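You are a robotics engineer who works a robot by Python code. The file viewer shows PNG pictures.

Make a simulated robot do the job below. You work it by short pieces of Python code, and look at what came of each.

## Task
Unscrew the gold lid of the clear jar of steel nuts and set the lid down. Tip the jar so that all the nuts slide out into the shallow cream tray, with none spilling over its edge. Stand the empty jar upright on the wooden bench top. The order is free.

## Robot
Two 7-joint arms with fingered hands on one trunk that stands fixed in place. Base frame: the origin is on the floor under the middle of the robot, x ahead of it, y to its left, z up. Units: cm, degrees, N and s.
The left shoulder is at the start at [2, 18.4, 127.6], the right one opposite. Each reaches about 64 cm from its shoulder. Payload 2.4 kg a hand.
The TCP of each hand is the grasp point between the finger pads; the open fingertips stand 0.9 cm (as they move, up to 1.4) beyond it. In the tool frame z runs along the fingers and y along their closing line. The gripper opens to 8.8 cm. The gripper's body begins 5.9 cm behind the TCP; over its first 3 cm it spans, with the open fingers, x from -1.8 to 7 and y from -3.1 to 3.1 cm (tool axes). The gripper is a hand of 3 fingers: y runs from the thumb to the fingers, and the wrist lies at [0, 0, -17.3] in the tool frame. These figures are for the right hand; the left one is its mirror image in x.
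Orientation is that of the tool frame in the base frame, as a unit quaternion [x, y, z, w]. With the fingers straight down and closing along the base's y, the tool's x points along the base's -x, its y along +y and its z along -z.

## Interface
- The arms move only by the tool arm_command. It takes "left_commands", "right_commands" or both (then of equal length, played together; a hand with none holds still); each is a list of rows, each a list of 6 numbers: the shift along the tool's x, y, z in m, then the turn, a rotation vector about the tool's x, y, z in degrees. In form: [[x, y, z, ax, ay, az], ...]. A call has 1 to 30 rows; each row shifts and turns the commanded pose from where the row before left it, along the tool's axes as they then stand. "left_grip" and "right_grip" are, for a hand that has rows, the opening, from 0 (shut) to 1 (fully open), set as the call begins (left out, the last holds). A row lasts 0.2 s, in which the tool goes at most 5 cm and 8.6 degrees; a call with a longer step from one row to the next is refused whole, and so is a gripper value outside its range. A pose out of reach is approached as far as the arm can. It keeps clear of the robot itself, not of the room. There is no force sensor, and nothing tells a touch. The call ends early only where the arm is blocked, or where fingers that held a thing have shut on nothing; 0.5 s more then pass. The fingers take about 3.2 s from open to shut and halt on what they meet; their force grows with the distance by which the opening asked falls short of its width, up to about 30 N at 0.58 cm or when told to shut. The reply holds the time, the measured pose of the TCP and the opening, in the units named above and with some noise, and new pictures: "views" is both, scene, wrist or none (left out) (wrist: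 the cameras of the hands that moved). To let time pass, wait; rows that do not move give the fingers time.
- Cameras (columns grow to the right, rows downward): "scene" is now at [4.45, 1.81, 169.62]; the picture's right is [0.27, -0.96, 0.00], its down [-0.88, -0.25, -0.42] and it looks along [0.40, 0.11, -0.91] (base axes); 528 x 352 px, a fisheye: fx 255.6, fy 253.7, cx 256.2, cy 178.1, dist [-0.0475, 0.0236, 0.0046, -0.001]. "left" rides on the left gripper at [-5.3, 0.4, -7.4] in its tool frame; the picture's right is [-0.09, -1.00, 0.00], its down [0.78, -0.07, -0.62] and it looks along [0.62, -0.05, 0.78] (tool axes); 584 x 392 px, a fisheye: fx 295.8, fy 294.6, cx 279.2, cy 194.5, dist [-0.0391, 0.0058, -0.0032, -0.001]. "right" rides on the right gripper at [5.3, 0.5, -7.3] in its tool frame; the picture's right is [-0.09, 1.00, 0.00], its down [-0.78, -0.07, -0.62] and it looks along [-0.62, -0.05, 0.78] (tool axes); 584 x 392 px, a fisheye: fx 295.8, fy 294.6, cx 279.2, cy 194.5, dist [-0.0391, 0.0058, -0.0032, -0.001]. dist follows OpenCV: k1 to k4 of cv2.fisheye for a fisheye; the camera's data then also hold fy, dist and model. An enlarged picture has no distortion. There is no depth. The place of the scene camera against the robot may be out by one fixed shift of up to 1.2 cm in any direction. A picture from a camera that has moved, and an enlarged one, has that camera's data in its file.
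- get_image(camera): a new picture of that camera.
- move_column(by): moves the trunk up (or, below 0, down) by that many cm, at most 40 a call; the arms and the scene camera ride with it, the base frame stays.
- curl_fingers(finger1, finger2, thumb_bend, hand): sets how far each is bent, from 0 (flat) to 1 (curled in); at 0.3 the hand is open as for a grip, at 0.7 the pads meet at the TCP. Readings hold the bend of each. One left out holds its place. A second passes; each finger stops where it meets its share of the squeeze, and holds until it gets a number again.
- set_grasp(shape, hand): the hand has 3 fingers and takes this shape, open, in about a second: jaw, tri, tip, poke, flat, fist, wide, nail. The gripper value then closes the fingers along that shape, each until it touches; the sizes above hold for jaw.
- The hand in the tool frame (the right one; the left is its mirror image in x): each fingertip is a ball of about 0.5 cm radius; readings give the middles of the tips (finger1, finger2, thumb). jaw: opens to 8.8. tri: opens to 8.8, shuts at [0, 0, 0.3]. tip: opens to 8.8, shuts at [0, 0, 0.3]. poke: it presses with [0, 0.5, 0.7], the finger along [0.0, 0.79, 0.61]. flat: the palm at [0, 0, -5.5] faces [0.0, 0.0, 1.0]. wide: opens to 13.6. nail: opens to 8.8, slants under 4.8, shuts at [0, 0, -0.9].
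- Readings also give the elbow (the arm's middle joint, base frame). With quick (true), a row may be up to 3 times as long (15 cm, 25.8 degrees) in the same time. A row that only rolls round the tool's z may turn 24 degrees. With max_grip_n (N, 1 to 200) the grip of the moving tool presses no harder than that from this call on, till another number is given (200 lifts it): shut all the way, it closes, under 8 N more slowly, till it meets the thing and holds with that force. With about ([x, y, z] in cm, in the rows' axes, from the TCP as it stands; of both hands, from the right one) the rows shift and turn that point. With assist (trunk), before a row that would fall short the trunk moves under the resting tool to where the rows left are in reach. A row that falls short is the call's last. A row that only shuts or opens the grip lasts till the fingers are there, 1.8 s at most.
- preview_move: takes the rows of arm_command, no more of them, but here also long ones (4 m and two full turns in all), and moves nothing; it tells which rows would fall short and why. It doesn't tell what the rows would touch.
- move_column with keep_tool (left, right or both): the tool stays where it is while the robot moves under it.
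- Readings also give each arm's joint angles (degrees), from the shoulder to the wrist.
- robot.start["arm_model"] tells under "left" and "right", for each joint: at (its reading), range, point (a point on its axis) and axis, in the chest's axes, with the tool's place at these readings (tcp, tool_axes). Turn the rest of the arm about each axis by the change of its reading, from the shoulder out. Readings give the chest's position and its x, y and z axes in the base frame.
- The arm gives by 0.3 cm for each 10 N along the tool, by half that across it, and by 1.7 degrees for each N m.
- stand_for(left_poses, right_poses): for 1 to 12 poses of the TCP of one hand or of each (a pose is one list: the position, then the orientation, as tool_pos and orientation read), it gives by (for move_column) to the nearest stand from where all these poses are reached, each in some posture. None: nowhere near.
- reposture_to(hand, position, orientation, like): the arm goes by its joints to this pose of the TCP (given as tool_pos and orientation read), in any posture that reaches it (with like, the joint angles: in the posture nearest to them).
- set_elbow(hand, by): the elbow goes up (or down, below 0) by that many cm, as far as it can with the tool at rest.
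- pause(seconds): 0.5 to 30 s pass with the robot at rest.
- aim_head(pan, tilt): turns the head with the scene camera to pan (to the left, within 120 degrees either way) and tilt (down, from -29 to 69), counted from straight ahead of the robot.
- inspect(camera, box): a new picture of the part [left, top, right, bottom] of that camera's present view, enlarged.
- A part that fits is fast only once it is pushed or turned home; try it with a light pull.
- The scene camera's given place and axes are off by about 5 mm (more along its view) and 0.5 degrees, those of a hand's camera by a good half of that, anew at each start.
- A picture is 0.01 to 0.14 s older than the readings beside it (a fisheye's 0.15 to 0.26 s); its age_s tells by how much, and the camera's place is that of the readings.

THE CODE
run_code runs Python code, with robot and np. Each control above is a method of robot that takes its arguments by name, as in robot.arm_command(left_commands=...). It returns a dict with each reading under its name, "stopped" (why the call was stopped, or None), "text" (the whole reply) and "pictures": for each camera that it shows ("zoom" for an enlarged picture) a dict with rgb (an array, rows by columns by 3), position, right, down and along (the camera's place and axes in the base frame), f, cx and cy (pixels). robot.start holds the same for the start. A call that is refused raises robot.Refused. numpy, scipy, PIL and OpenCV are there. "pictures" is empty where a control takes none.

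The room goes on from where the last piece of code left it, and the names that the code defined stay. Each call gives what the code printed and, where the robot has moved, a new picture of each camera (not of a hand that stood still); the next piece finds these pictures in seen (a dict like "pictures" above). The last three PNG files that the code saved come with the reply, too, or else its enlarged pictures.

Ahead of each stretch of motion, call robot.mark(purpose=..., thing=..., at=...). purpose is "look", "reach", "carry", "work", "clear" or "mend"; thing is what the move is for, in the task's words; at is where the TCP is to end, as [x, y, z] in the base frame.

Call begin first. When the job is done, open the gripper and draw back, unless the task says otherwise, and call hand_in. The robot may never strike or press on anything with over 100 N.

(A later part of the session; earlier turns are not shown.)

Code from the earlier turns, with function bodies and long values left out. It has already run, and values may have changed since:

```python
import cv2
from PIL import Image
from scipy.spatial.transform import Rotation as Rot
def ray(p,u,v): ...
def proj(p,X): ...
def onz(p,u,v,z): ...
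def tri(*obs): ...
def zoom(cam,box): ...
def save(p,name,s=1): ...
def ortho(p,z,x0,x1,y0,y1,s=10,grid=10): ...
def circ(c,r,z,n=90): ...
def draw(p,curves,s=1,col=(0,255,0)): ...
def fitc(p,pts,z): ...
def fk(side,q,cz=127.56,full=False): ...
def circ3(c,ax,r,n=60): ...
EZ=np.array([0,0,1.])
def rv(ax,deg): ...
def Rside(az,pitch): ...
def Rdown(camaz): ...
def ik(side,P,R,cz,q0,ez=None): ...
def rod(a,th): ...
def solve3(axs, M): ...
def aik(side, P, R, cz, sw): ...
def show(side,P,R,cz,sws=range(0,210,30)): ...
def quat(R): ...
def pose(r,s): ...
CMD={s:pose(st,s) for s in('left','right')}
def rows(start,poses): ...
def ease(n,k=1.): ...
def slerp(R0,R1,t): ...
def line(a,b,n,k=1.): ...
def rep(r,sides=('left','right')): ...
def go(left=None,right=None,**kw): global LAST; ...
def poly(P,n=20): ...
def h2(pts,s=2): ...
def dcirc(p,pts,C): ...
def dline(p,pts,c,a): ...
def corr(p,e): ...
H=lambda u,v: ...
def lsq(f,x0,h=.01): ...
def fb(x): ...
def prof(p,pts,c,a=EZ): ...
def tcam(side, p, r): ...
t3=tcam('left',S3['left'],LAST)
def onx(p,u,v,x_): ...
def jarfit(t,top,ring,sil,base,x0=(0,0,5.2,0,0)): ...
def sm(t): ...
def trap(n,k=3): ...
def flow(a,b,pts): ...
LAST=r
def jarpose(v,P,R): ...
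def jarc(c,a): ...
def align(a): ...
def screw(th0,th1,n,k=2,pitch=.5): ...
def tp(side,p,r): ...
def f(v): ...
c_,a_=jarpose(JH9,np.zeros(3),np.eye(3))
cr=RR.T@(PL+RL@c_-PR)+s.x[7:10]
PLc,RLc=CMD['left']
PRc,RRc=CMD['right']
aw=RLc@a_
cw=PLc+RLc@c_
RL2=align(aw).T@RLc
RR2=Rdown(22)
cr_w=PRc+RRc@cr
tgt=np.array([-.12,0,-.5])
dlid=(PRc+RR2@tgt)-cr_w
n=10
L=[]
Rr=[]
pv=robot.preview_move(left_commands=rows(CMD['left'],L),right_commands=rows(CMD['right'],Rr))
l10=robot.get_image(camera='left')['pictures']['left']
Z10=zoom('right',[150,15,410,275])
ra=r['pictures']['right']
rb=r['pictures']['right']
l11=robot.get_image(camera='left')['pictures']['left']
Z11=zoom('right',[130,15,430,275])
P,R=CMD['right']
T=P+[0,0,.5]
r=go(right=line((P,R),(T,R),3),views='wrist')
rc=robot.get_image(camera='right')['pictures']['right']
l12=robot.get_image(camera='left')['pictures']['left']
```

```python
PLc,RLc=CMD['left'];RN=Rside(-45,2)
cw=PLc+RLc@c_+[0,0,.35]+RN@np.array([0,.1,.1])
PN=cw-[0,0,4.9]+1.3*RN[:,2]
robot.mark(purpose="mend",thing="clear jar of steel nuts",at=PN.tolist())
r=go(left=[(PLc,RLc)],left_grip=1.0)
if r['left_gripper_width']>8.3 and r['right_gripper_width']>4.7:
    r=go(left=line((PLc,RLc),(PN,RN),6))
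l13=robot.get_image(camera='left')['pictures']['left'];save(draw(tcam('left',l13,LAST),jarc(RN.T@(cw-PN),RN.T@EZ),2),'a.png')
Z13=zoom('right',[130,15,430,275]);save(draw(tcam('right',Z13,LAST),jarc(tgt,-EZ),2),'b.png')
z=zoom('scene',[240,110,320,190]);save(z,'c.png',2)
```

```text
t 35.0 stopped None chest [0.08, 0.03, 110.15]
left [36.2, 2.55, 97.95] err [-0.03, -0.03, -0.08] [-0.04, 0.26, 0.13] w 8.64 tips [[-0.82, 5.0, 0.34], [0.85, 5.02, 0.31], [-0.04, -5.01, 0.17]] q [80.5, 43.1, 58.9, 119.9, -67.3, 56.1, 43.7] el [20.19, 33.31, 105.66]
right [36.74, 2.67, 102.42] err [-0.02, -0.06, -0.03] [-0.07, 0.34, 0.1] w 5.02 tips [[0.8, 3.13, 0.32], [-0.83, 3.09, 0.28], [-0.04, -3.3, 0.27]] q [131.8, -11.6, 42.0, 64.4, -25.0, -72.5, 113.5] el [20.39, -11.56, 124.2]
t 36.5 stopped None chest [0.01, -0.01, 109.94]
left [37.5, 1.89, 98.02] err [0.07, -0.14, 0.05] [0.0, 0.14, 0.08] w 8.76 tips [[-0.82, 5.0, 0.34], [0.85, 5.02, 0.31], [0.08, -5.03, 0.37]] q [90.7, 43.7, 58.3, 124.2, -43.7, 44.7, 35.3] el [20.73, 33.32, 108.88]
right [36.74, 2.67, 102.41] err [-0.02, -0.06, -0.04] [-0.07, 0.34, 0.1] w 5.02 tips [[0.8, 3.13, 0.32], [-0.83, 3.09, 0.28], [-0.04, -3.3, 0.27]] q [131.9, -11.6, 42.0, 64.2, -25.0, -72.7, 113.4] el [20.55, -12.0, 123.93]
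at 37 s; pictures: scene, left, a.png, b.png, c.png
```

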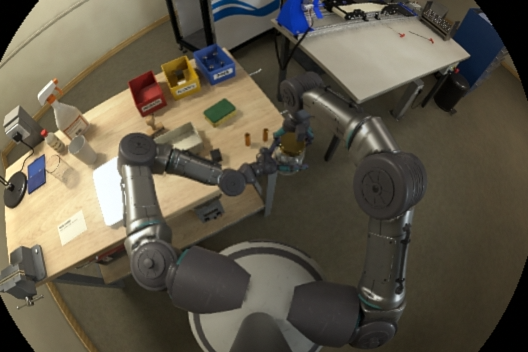

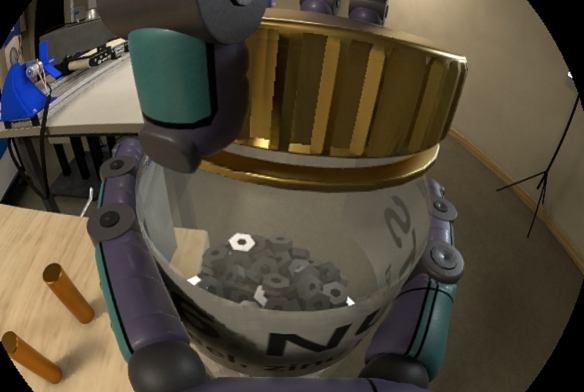

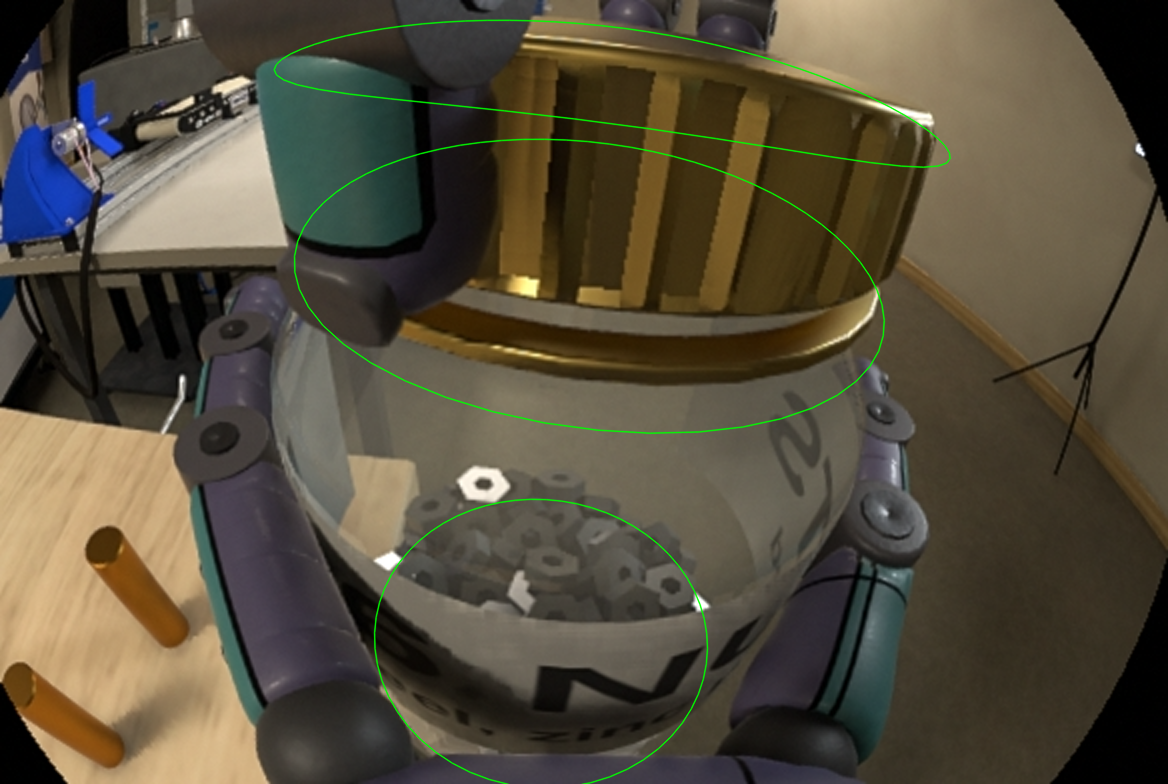

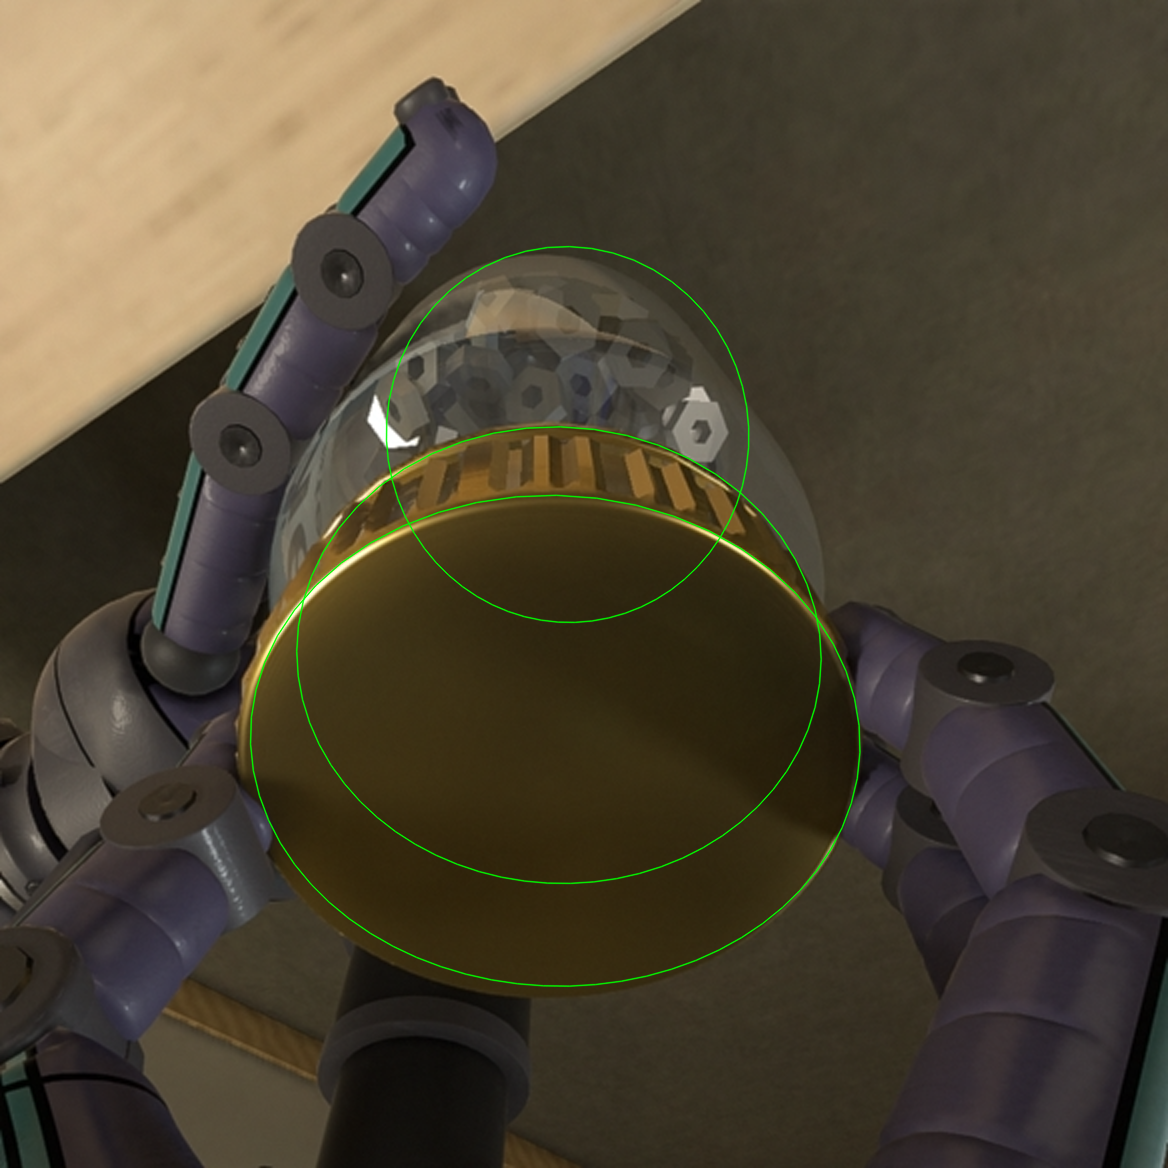

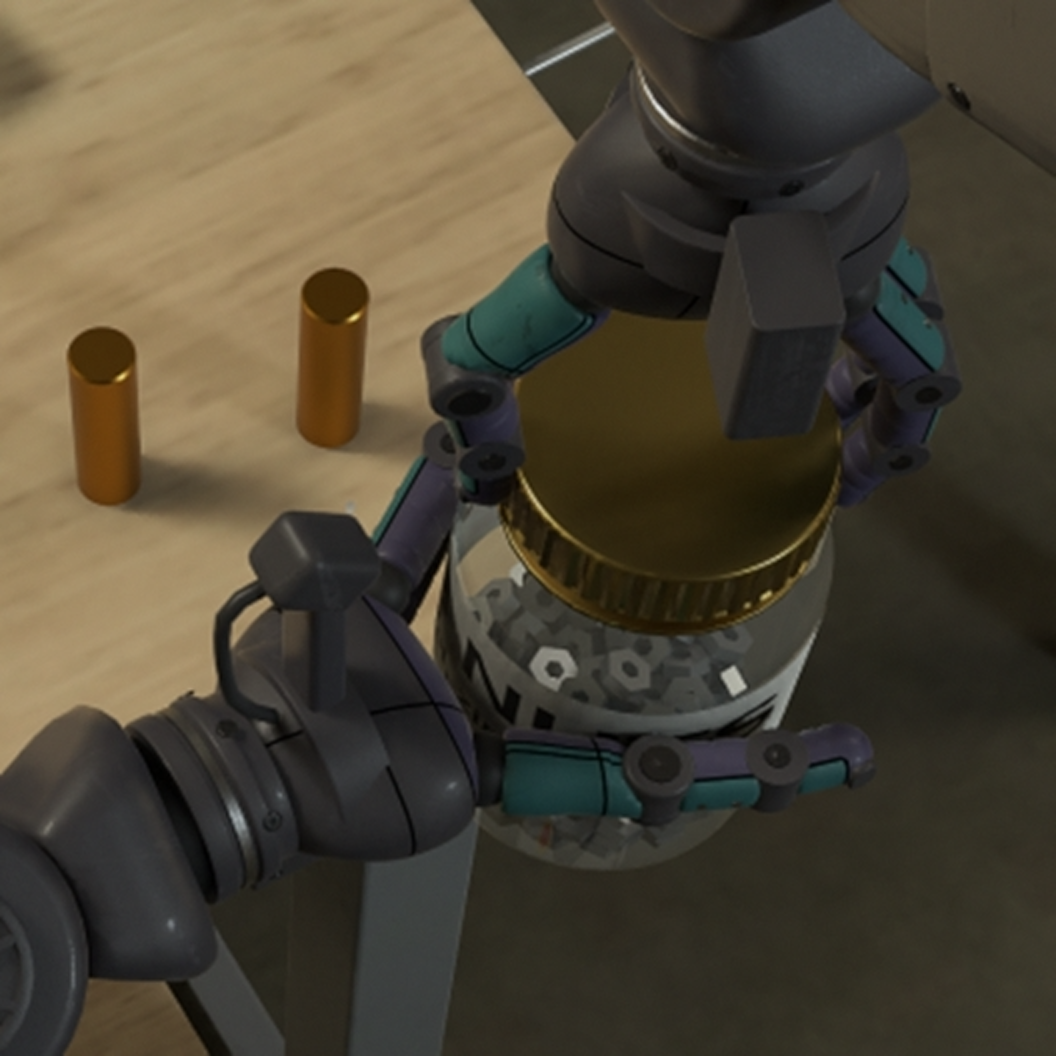

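```python
top13=h2([(540,45),(620,52),(700,62),(780,78),(860,101),(925,122)])
ring13=h2([(420,335),(500,355),(600,372),(700,377),(780,367),(850,335),(874,305)])
sil13=h2([(290,470),(325,560),(370,660),(850,495),(805,580),(770,635)])
def jfit2(top,ring,sil,x0):
    def f(v):
        c,a=jarpose(v,np.zeros(3),np.eye(3))
        return np.r_[dcirc(t3,top,circ3(c,a,3.0,300)),dcirc(t3,ring,circ3(c-1.81*a,a,3.02,300)),(dline(t3,sil,c,a)-3.58)*20]
    s=lsq(f,np.array(x0,float));c,a=jarpose(s.x,np.zeros(3),np.eye(3));t_=c[0]/a[0]
    print(s.x,np.abs(s.fun).max(),'axis at x=0',c-a*t_,'h',11.1-t_,'a',a,'eff pitch',np.degrees(np.arcsin(-a[2])));return s.x,c,a
JH13,c_,a_=jfit2(top13,ring13,sil13,(-.3,0,5.3,12,0))
save(draw(tcam('left',l13,LAST),jarc(c_,a_),2),'a.png')
```

```text
[-0.13  0.06  5.2  12.84  0.27] 3.3441533452905503 axis at x=0 [ 0.    0.04 -1.26] h 6.036741204372692 a [-1.    0.    0.01] eff pitch -0.6349702269341116
at 37 s; pictures: a.png
```

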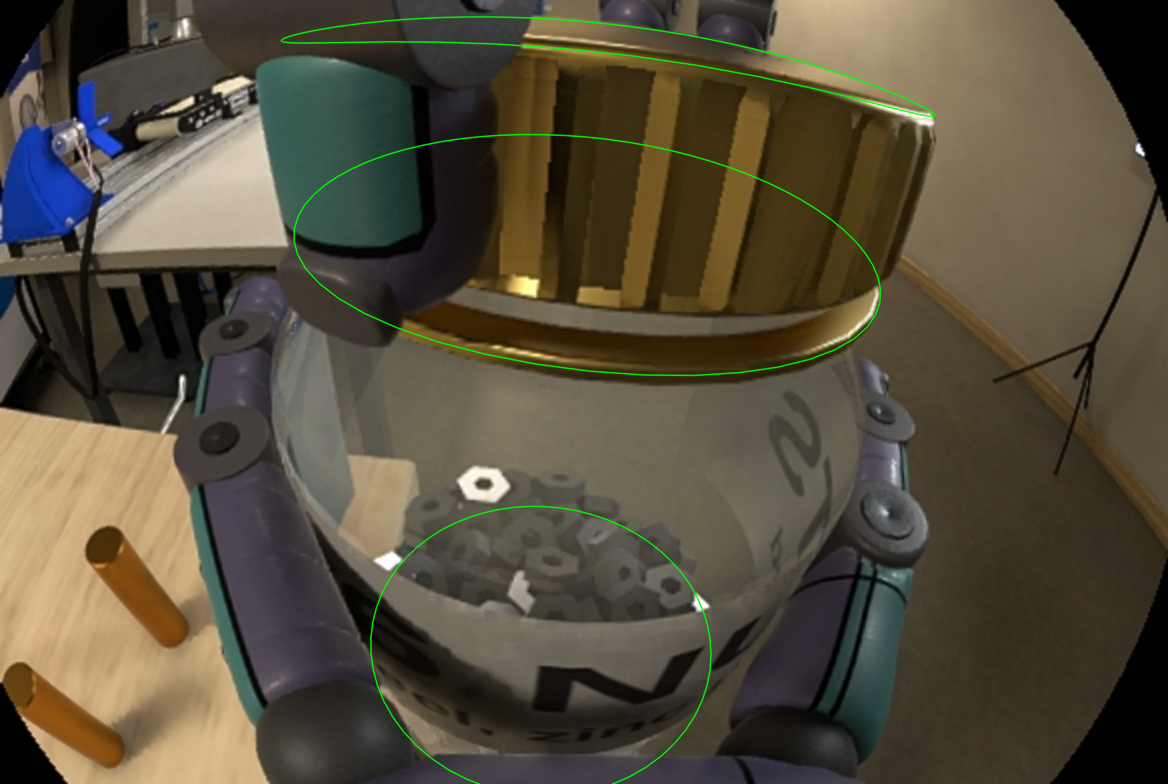

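```python
RN2=Rside(-45,4);PN2=PN+0.45*RN[:,2]+[0,0,.22]
robot.mark(purpose="mend",thing="clear jar of steel nuts",at=PN2.tolist())
r=go(left=line(CMD['left'],(PN2,RN2),2)+[(PN2,RN2)]*13,left_grip=0);print(r['left_bend'])
l14=robot.get_image(camera='left')['pictures']['left'];save(l14,'a.png',2)
Z14=zoom('right',[130,15,430,275]);save(draw(tcam('right',Z14,LAST),jarc(tgt,-EZ),2),'b.png')
z=zoom('scene',[240,110,320,190]);save(z,'c.png',2)
```

```text
t 40.0 stopped None chest [0.01, -0.01, 109.94]
left [37.82, 1.56, 98.08] err [0.07, -0.15, -0.09] [-0.07, -0.15, -0.02] w 5.93 tips [[-0.8, 3.35, 0.43], [0.78, 3.26, 0.3], [-0.06, -3.59, 0.27]] q [92.7, 42.7, 58.0, 124.0, -39.7, 43.8, 34.2] el [21.24, 32.99, 109.64]
right [36.74, 2.65, 102.42] err [-0.02, -0.08, -0.03] [-0.07, 0.34, 0.21] w 5.02 tips [[0.8, 3.13, 0.32], [-0.83, 3.09, 0.28], [-0.04, -3.3, 0.27]] q [131.9, -11.6, 42.0, 64.2, -25.0, -72.7, 113.5] el [20.55, -12.0, 123.93]
[0.45, 0.45, 0.42]
at 40 s; pictures: scene, left, a.png, b.png, c.png
```

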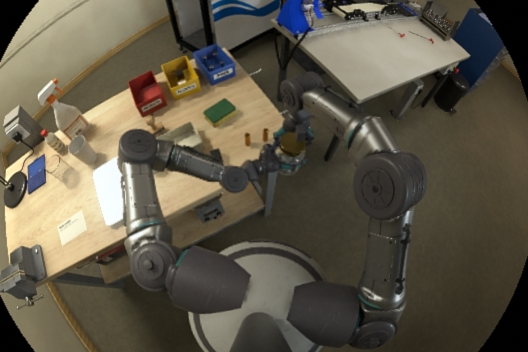

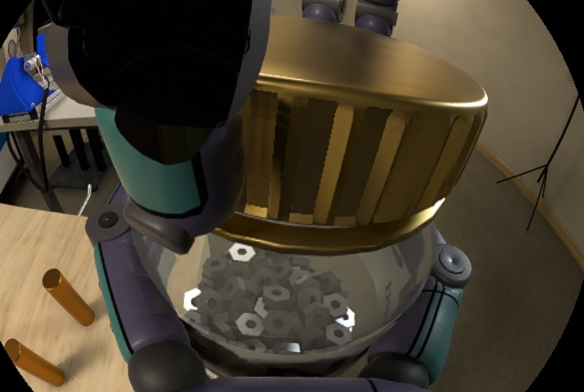

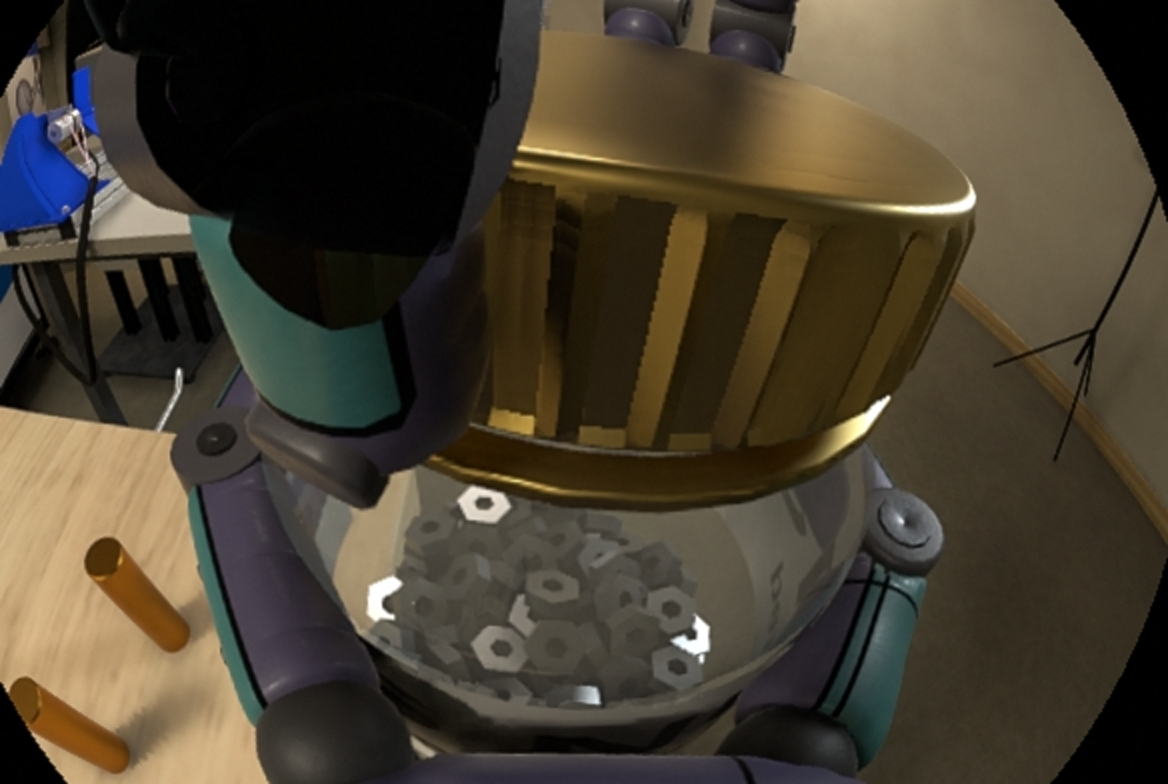

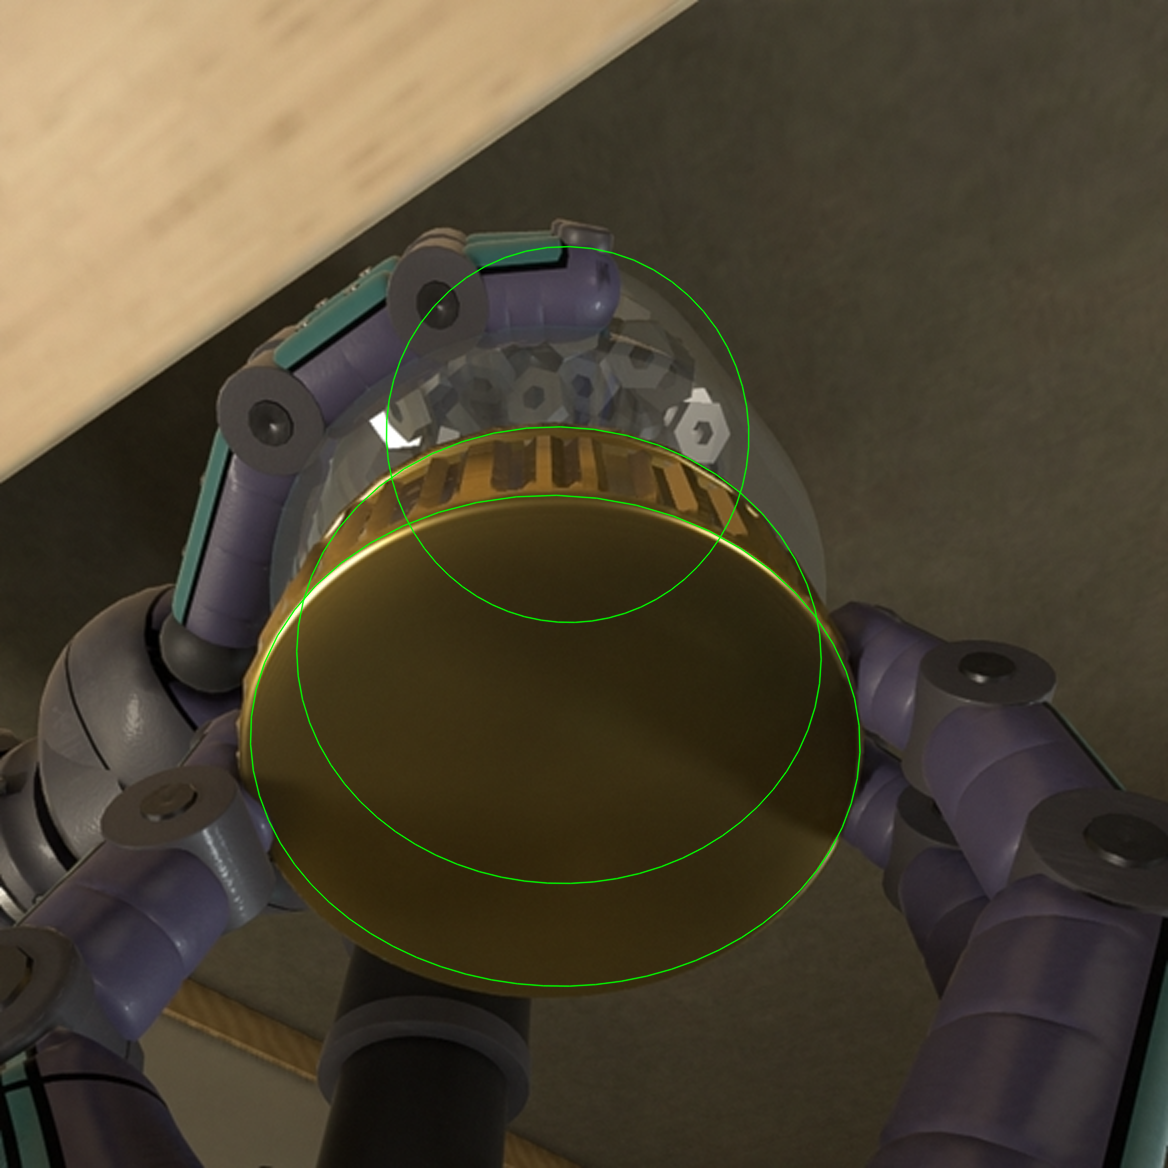

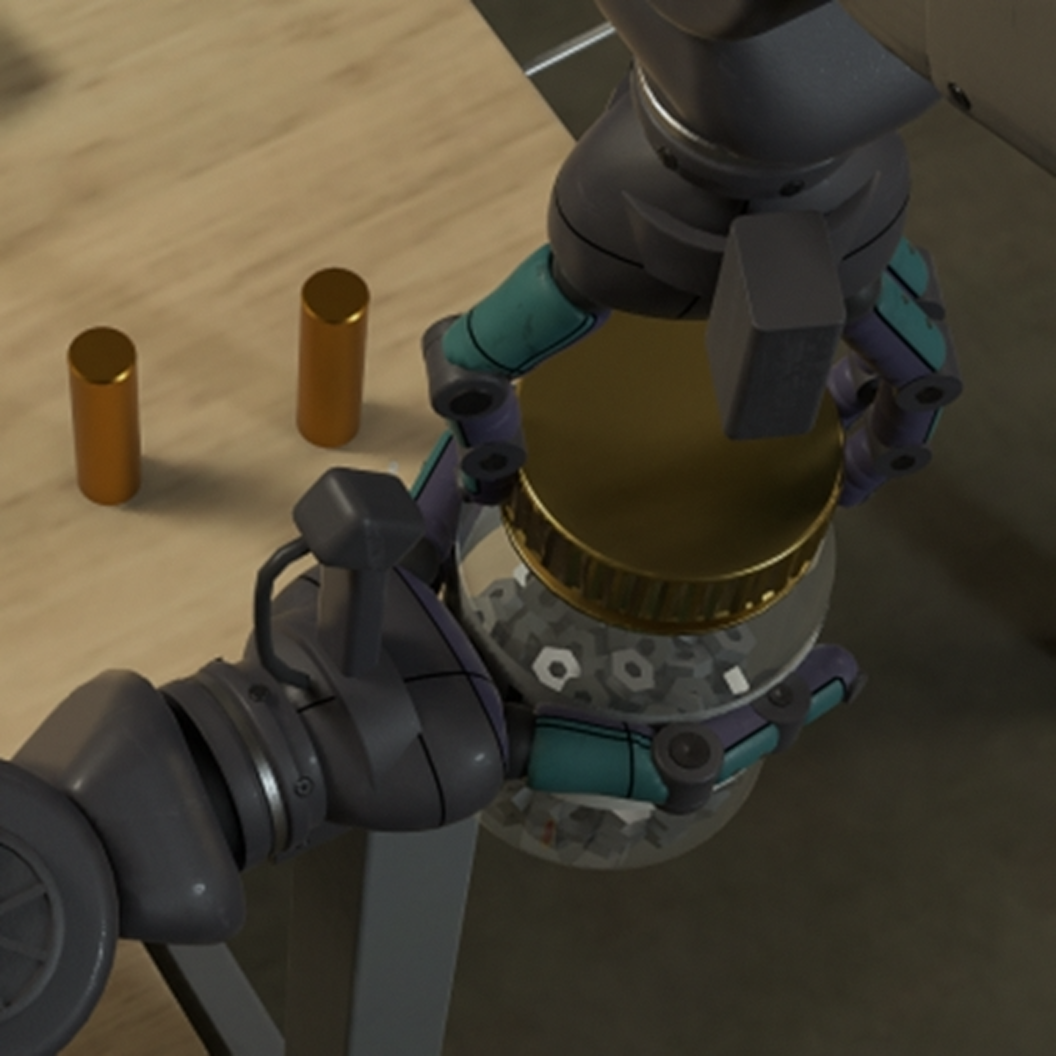

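```python
t14=tcam('right',Z14,LAST)
lid14=h2([(243,745),(265,645),(330,572),(420,521),(520,499),(620,503),(720,538),(800,598),(848,680),(858,780),(820,875),(730,955),(560,996),(400,965),(300,898)])
base14=h2([(640,290),(680,328)]);sil14=h2([(720,380),(790,480),(277,520)])
def f(v):
    a=np.array([v[3],v[4],-1]);a/=np.linalg.norm(a)
    return np.r_[dcirc(t14,lid14,circ3(v[:3],a,3.02,300)),dcirc(t14,base14+h2([(530,255),(450,275),(400,318)]),circ3(v[:3]-10.7*a,a,3.55,300)),(dline(t14,sil14,v[:3],a)-3.58)*20]
s=lsq(f,np.array([0,0,-.5,0,0]),.002);print(s.x.round(3).tolist(),np.abs(s.fun).max())
LC=s.x[:3].copy();LA=np.array([s.x[3],s.x[4],-1]);LA/=np.linalg.norm(LA)
P,R=CMD['right'];CW=P+R@LC;AW=R@LA;RS=R.copy()
def scr(t,pitch=.4):
    R=rv(AW,t)@RS;return (CW+AW*pitch*t/360-R@LC,R)
def gold(p):
    h=cv2.cvtColor(cv2.GaussianBlur(p['rgb'],(5,5),0),cv2.COLOR_RGB2HSV)
    m=((h[...,0]>=12)&(h[...,0]<=32)&(h[...,1]>125)).astype(np.uint8);m[:,:150]=0;m[:,400:]=0;m[300:]=0
    m=cv2.morphologyEx(m,cv2.MORPH_OPEN,np.ones((7,7)))
    c=max(cv2.findContours(m,cv2.RETR_EXTERNAL,cv2.CHAIN_APPROX_NONE)[0],key=cv2.contourArea);M=cv2.moments(cv2.convexHull(c));return np.array([M['m10']/M['m00'],M['m01']/M['m00'],M['m00']**.5])
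G0=gold(robot.get_image(camera='right')['pictures']['right']);print(G0)
robot.mark(purpose="work",thing="gold lid",at=scr(280)[0].tolist())
TH=0;lp=l14;NP=[(276,292),(250,324),(335,305),(275,322)]
for step in(8,8):
    r=go(right=[scr(TH+step*k/3) for k in(1,2,3)],views='wrist');TH+=step
    g=gold(robot.get_image(camera='right')['pictures']['right'])-G0;ln=robot.get_image(camera='left')['pictures']['left']
    print(TH,'lid shift px',g,'nuts',flow(l14,ln,NP).round(1).tolist())
    if np.abs(g[:2]).max()>7: break
save(ln,'a.png',2)
Z15=zoom('right',[130,15,430,275]);save(draw(tcam('right',Z15,LAST),jarc(LC,LA)[:1],2),'b.png')
z=zoom('scene',[240,110,320,190]);save(z,'c.png',2)
```

```text
[-0.128, -0.003, -0.631, 0.006, 0.049] 2.4773294906268557
[269.42 169.6  170.37]
t 41.0 stopped None chest [0.09, 0.07, 110.11]
left [37.82, 1.68, 98.06] err [0.07, -0.03, -0.11] [-0.79, 0.0, -0.11] w 5.75 tips [[-0.8, 3.35, 0.43], [0.78, 3.26, 0.3], [0.0, -3.37, 0.33]] q [92.5, 42.4, 57.9, 124.1, -39.2, 44.8, 33.7] el [21.35, 32.76, 109.54]
right [36.69, 2.68, 102.39] err [-0.07, -0.06, -0.07] [-0.06, -0.28, 0.92] w 4.98 tips [[0.81, 3.11, 0.34], [-0.83, 3.09, 0.28], [-0.02, -3.16, 0.19]] q [130.4, -10.0, 45.1, 64.7, -28.7, -73.2, 108.3] el [20.88, -12.37, 123.82]
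8 lid shift px [-0.63 -3.87  1.58] nuts [[-1.899999976158142, 0.10000000149011612], [-1.2999999523162842, 0.4000000059604645], [-1.7999999523162842, -1.600000023841858], [-1.100000023841858, 0.20000000298023224]]
t 41.9 stopped None chest [0.09, 0.09, 110.1]
left [37.83, 1.67, 98.08] err [0.08, -0.04, -0.09] [-1.29, -0.27, -0.36] w 5.74 tips [[-0.78, 3.38, 0.23], [0.78, 3.26, 0.3], [0.01, -3.4, 0.27]] q [92.5, 42.3, 57.9, 124.1, -38.6, 45.5, 33.5] el [21.35, 32.76, 109.54]
right [36.51, 2.72, 102.41] err [-0.24, -0.04, -0.06] [0.24, -0.09, 1.51] w 4.96 tips [[0.81, 3.11, 0.34], [-0.85, 2.94, 0.27], [-0.02, -3.16, 0.19]] q [130.4, -8.9, 46.2, 65.7, -30.0, -72.8, 101.6] el [20.98, -12.9, 124.1]
16 lid shift px [-1.13 -9.89  3.51] nuts [[-2.0999999046325684, 0.20000000298023224], [-1.2999999523162842, 1.0], [-2.0, -2.5999999046325684], [-0.6000000238418579, 0.699999988079071]]
at 42 s; pictures: scene, right, left, a.png, b.png, c.png
```

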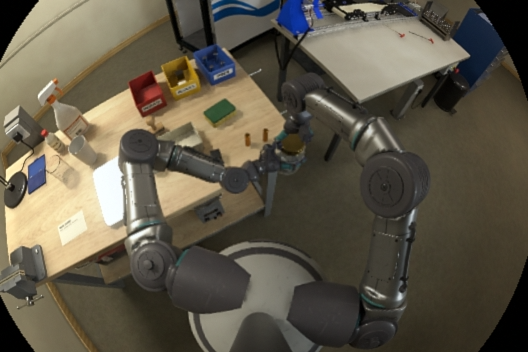

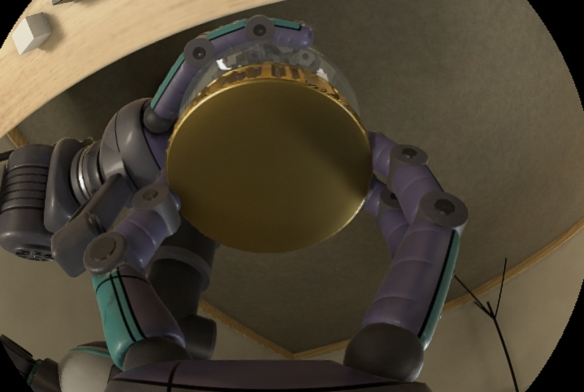

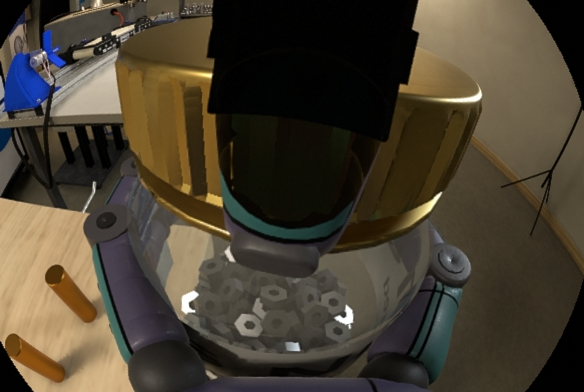

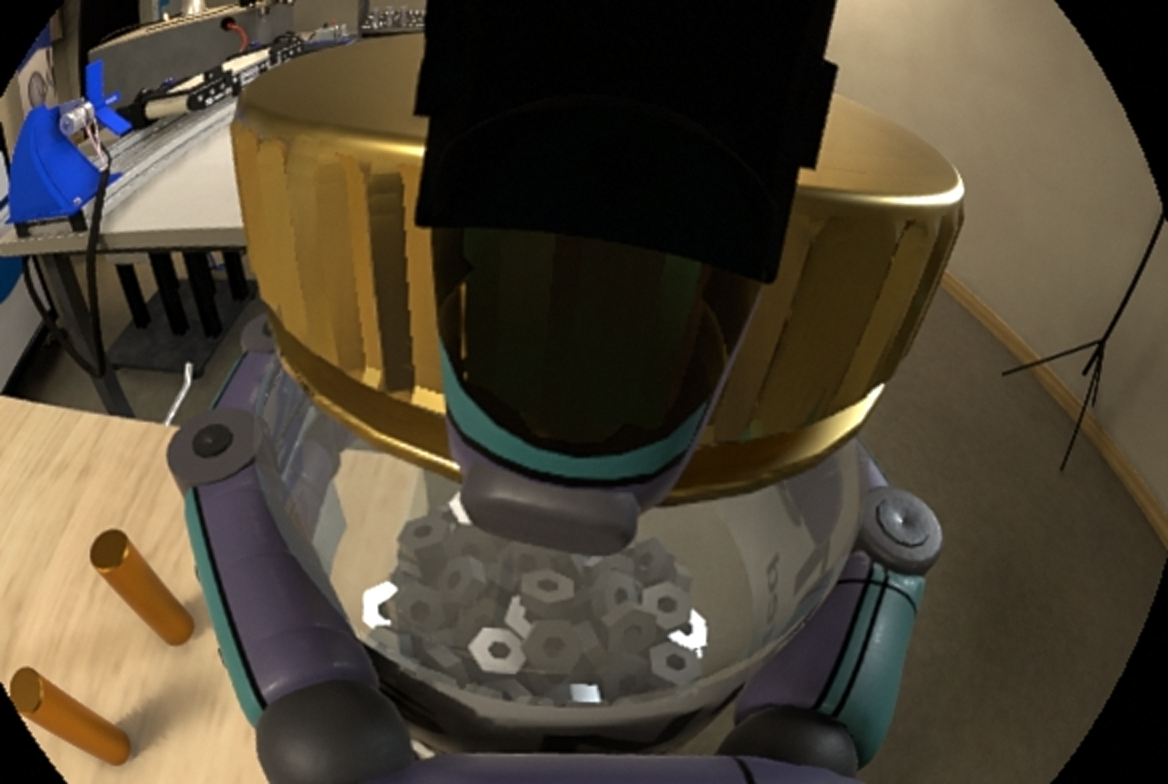

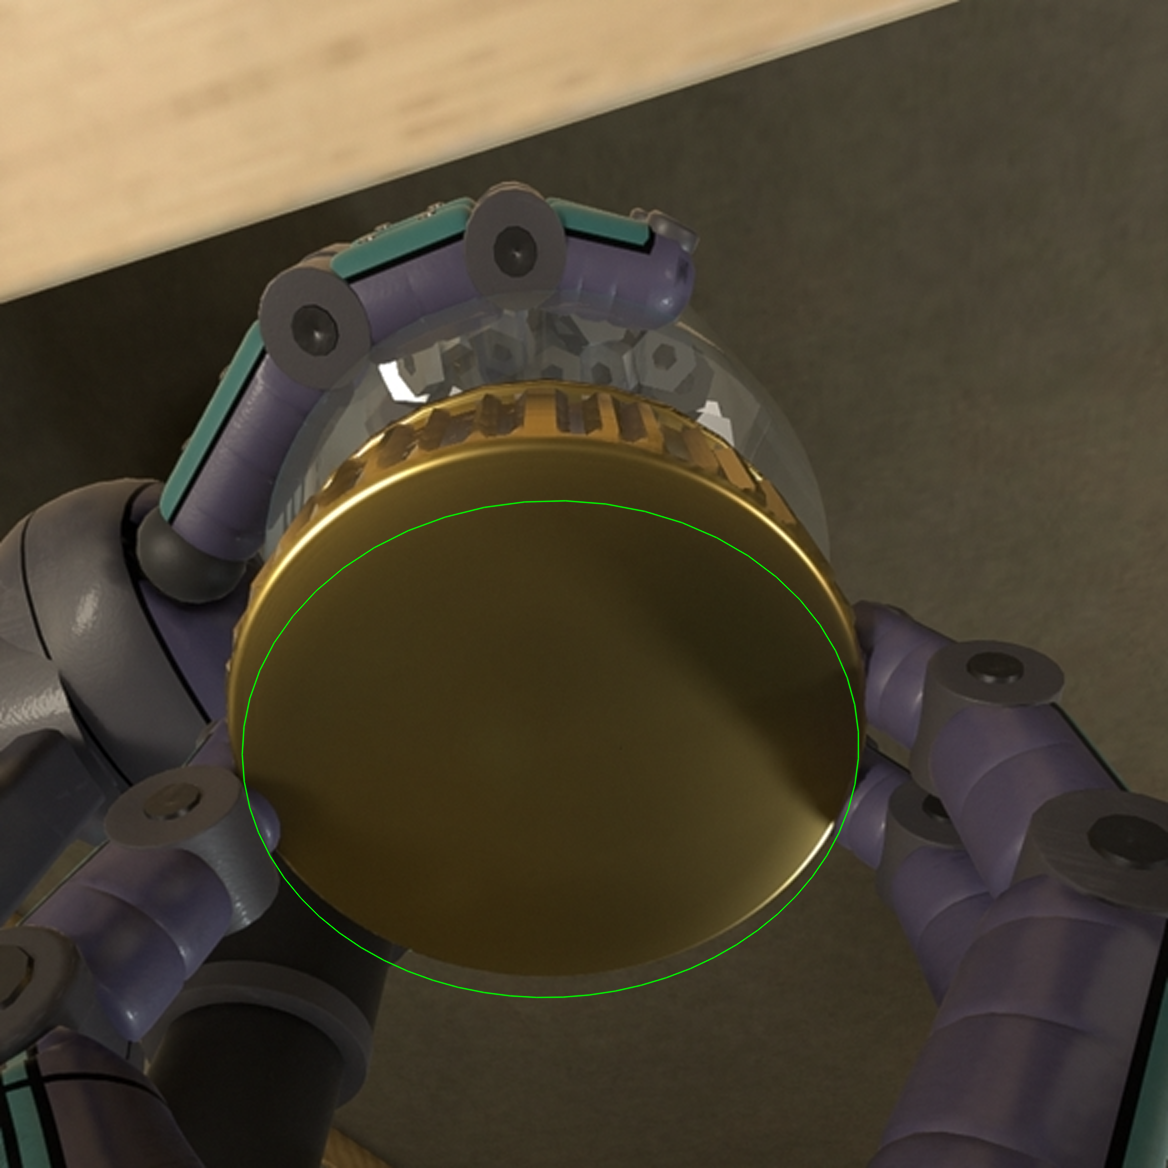

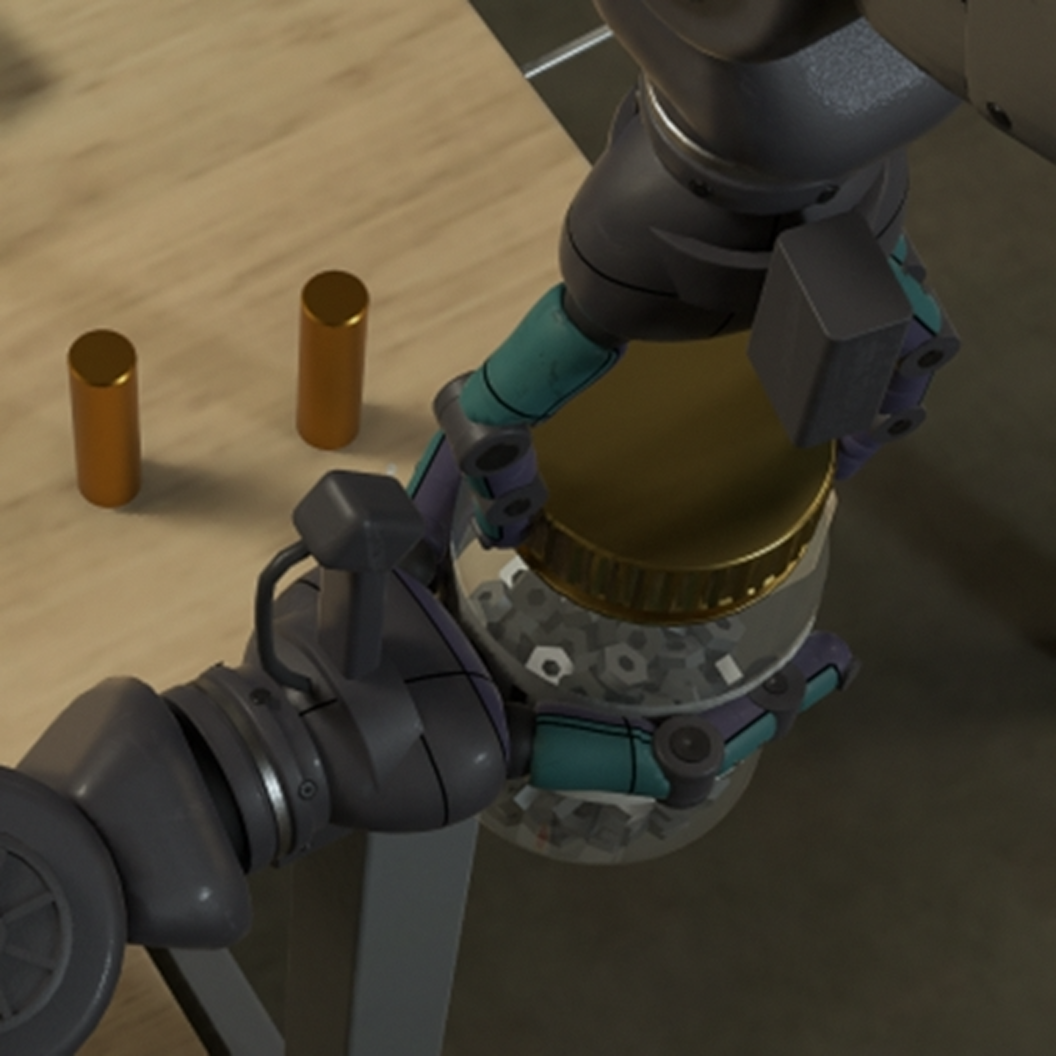

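```python
def avgzoom(cam,box,n=6):
    zs=[zoom(cam,box) for i in range(n)];z=dict(zs[0]);z['rgb']=np.mean([q['rgb'] for q in zs],0).astype(np.float32);return z
def lidmap(t,c,a,s=90):
    g=np.arange(-3.2,3.2,1/s);ex=np.array([1.,0,0]);ex=ex-a*(ex@a);ex/=np.linalg.norm(ex);ey=np.cross(-a,ex)
    A,B=np.meshgrid(-g,g,indexing='ij');uv=proj(t,c+A.reshape(-1,1)*ex+B.reshape(-1,1)*ey).astype(np.float32)
    im=cv2.remap(t['rgb'].astype(np.float32).mean(2),uv[:,0].reshape(A.shape),uv[:,1].reshape(A.shape),cv2.INTER_CUBIC)
    hp=cv2.GaussianBlur(im,(0,0),2.2)/cv2.GaussianBlur(im,(0,0),9)-1
    return np.clip(128+hp*3000,0,255).astype(np.uint8)
lid15=h2([(232,700),(255,600),(320,520),(410,470),(520,445),(620,450),(720,487),(800,548),(850,630),(862,740),(822,850),(730,932),(560,974),(400,945),(300,875)])
t15=tcam('right',Z15,LAST)
s=lsq(lambda v:dcirc(t15,lid15,circ3(v,LA,3.02,300)),LC.copy());LC15=s.x;print(LC15,LC)
Za15=avgzoom('right',[160,60,380,270],8)
save(np.hstack([lidmap(t14,LC,LA),lidmap(t15,LC15,LA),lidmap(tcam('right',Za15,LAST),LC15,LA)]),'a.png')
def strip(t,c,a,r=3.08,a0_=-70,a1_=70,s=8):
    ex=np.array([1.,0,0]) if abs(a[2])>.7 else np.array([0,0,-1.]);ex=ex-a*(ex@a);ex/=np.linalg.norm(ex);ey=np.cross(a,ex)
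    Hh,Aa=np.meshgrid(np.arange(.2,-2.1,-.015),np.radians(np.arange(a0_,a1_,1/s)),indexing='ij')
    Pp=c+Hh.reshape(-1,1)*a+r*(np.cos(Aa).reshape(-1,1)*ex+np.sin(Aa).reshape(-1,1)*ey);uv=proj(t,Pp).astype(np.float32)
    return cv2.remap(t['rgb'].astype(np.uint8),uv[:,0].reshape(Hh.shape),uv[:,1].reshape(Hh.shape),cv2.INTER_CUBIC)
top14=h2([(520,152),(600,163),(700,181),(800,201),(880,210),(950,209),(972,190),(930,150),(850,105),(750,65),(640,42),(560,32)])
ring14=h2([(440,466),(500,487),(600,502),(700,502),(780,484),(850,450),(885,408)])
JH14,c14,a14=jfit2(top14,ring14,h2([(290,520),(340,610),(860,540),(815,615)]),(-.7,0,4.8,10,0))
top15=h2([(236,112),(270,130),(340,137),(410,149),(820,197),(890,201),(945,198),(960,180),(920,140),(850,103),(410,35),(320,50),(262,76)])
ring15=h2([(285,365),(330,410),(400,447),(450,468),(690,494),(770,475),(840,440),(878,395)])
JH15,c15,a15=jfit2(top15,ring15,h2([(285,520),(335,610),(856,540),(812,615)]),(-.7,0,4.8,10,0))
save(np.vstack([strip(t14,LC,LA),strip(t15,LC15,LA),strip(tcam('left',l14,LAST),c14,a14),strip(tcam('left',ln,LAST),c15,a15)]),'b.png')
Image.new('RGB',(8,8)).save('c.png')
```

```text
[ 0.27  0.01 -0.6 ] [-0.13 -0.   -0.63]
code43:8: RuntimeWarning: invalid value encountered in divide
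  hp=cv2.GaussianBlur(im,(0,0),2.2)/cv2.GaussianBlur(im,(0,0),9)-1
code43:9: RuntimeWarning: invalid value encountered in cast
  return np.clip(128+hp*3000,0,255).astype(np.uint8)
[-0.9   0.02  5.08 10.83 -0.65] 6.713709445012537 axis at x=0 [ 0.    0.08 -1.83] h 6.321339484491482 a [-1.   -0.01 -0.02] eff pitch 1.3005710598545777
[-0.84  0.14  5.06 10.54  0.36] 4.786130047054229 axis at x=0 [ 0.    0.11 -1.75] h 6.328485826231064 a [-1.    0.01 -0.03] eff pitch 1.5812892422870892
at 42 s; pictures: a.png, b.png, c.png
```

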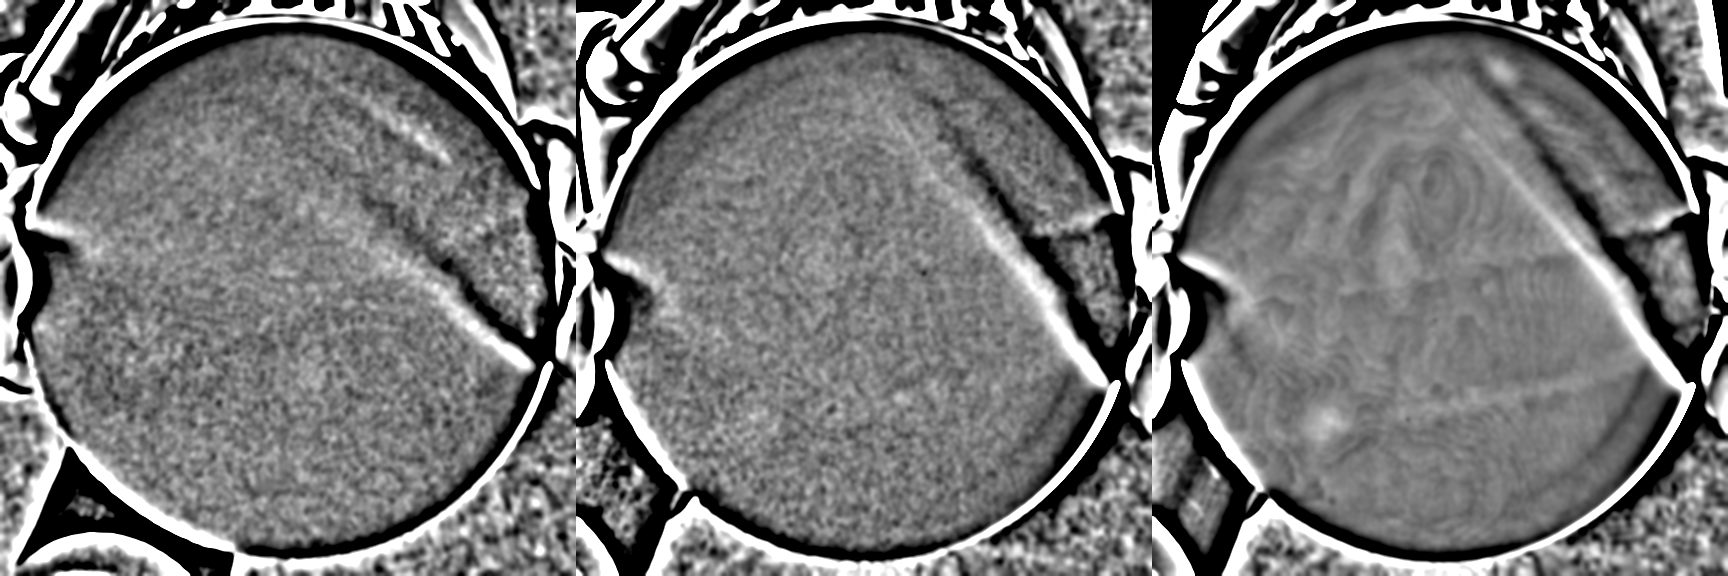

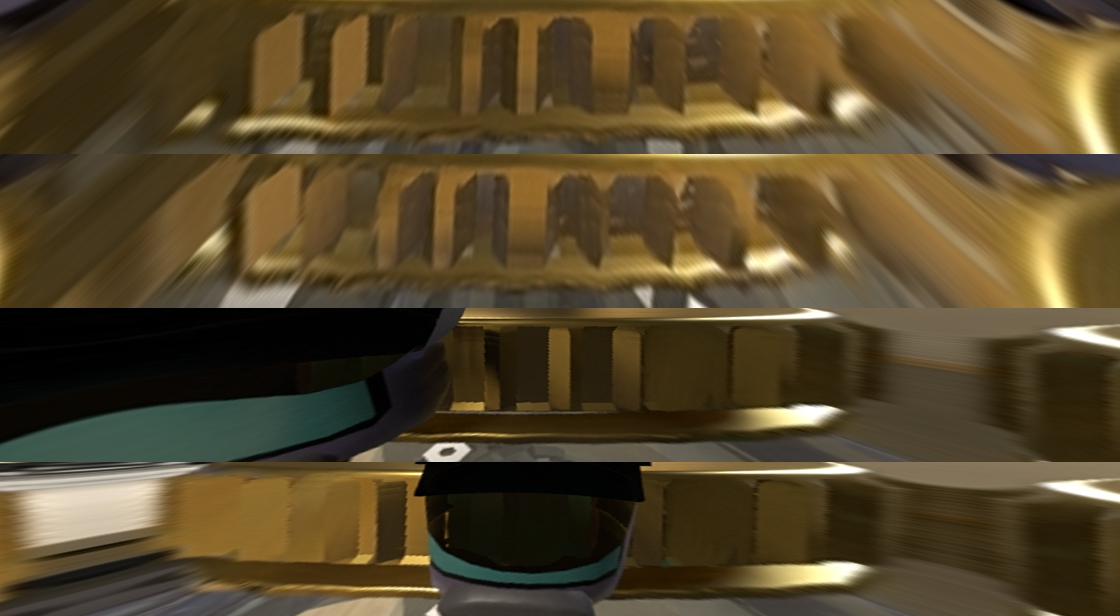

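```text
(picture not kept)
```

```python
FEED=0
def scf(t,fx,fy=0):
    p,R=scr(t);return (p+R@np.array([fx,fy,0]),R)
def turn(dth,dfx,n=3):
    global TH,FEED,ln,rn,g
    r=go(right=[scf(TH+dth*k/n,FEED+dfx*k/n) for k in range(1,n+1)]);TH+=dth;FEED+=dfx
    rn=robot.get_image(camera='right')['pictures']['right'];g=gold(rn)-G0;ln=robot.get_image(camera='left')['pictures']['left']
    er=np.degrees(Rot.from_matrix(CMD['right'][1].T@pose(r,'right')[1]).as_rotvec())[2]-.2;el=-np.degrees(Rot.from_matrix(CMD['left'][1].T@pose(r,'left')[1]).as_rotvec())[0]-.07
    tq=(er+el)/3.4
    print('>>',TH,FEED,'torque',round(tq,2),'lid shift px',g,'nuts',flow(l14,ln,NP).astype(float).round(1).tolist());return tq
tq=turn(5,.35)
save(ln,'a.png',2)
Z16=zoom('right',[130,15,430,275]);save(draw(tcam('right',Z16,LAST),jarc(LC,LA)[:1],2),'b.png')
```

```text
t 43.0 stopped None chest [0.08, 0.08, 110.1]
left [37.95, 1.77, 98.13] err [0.2, 0.06, -0.04] [-1.46, -0.32, -0.7] w 5.78 tips [[-0.81, 3.53, 0.32], [0.81, 3.41, 0.24], [0.02, -3.31, 0.29]] q [92.4, 42.4, 58.0, 124.0, -38.7, 45.4, 33.9] el [21.03, 32.87, 109.42]
right [36.9, 2.76, 102.43] err [-0.1, -0.25, -0.05] [0.11, -0.26, 1.61] w 4.96 tips [[0.81, 3.11, 0.34], [-0.85, 2.94, 0.27], [-0.02, -3.16, 0.19]] q [129.5, -9.1, 46.9, 64.4, -30.9, -73.6, 96.9] el [21.27, -12.64, 123.68]
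>> 21 0.35 torque 0.82 lid shift px [ -1.54 -10.28   3.63] nuts [[-3.1, -0.5], [-1.7, 0.6], [-2.5, -4.0], [-1.5, -0.1]]
at 43 s; pictures: scene, right, left, a.png, b.png
```

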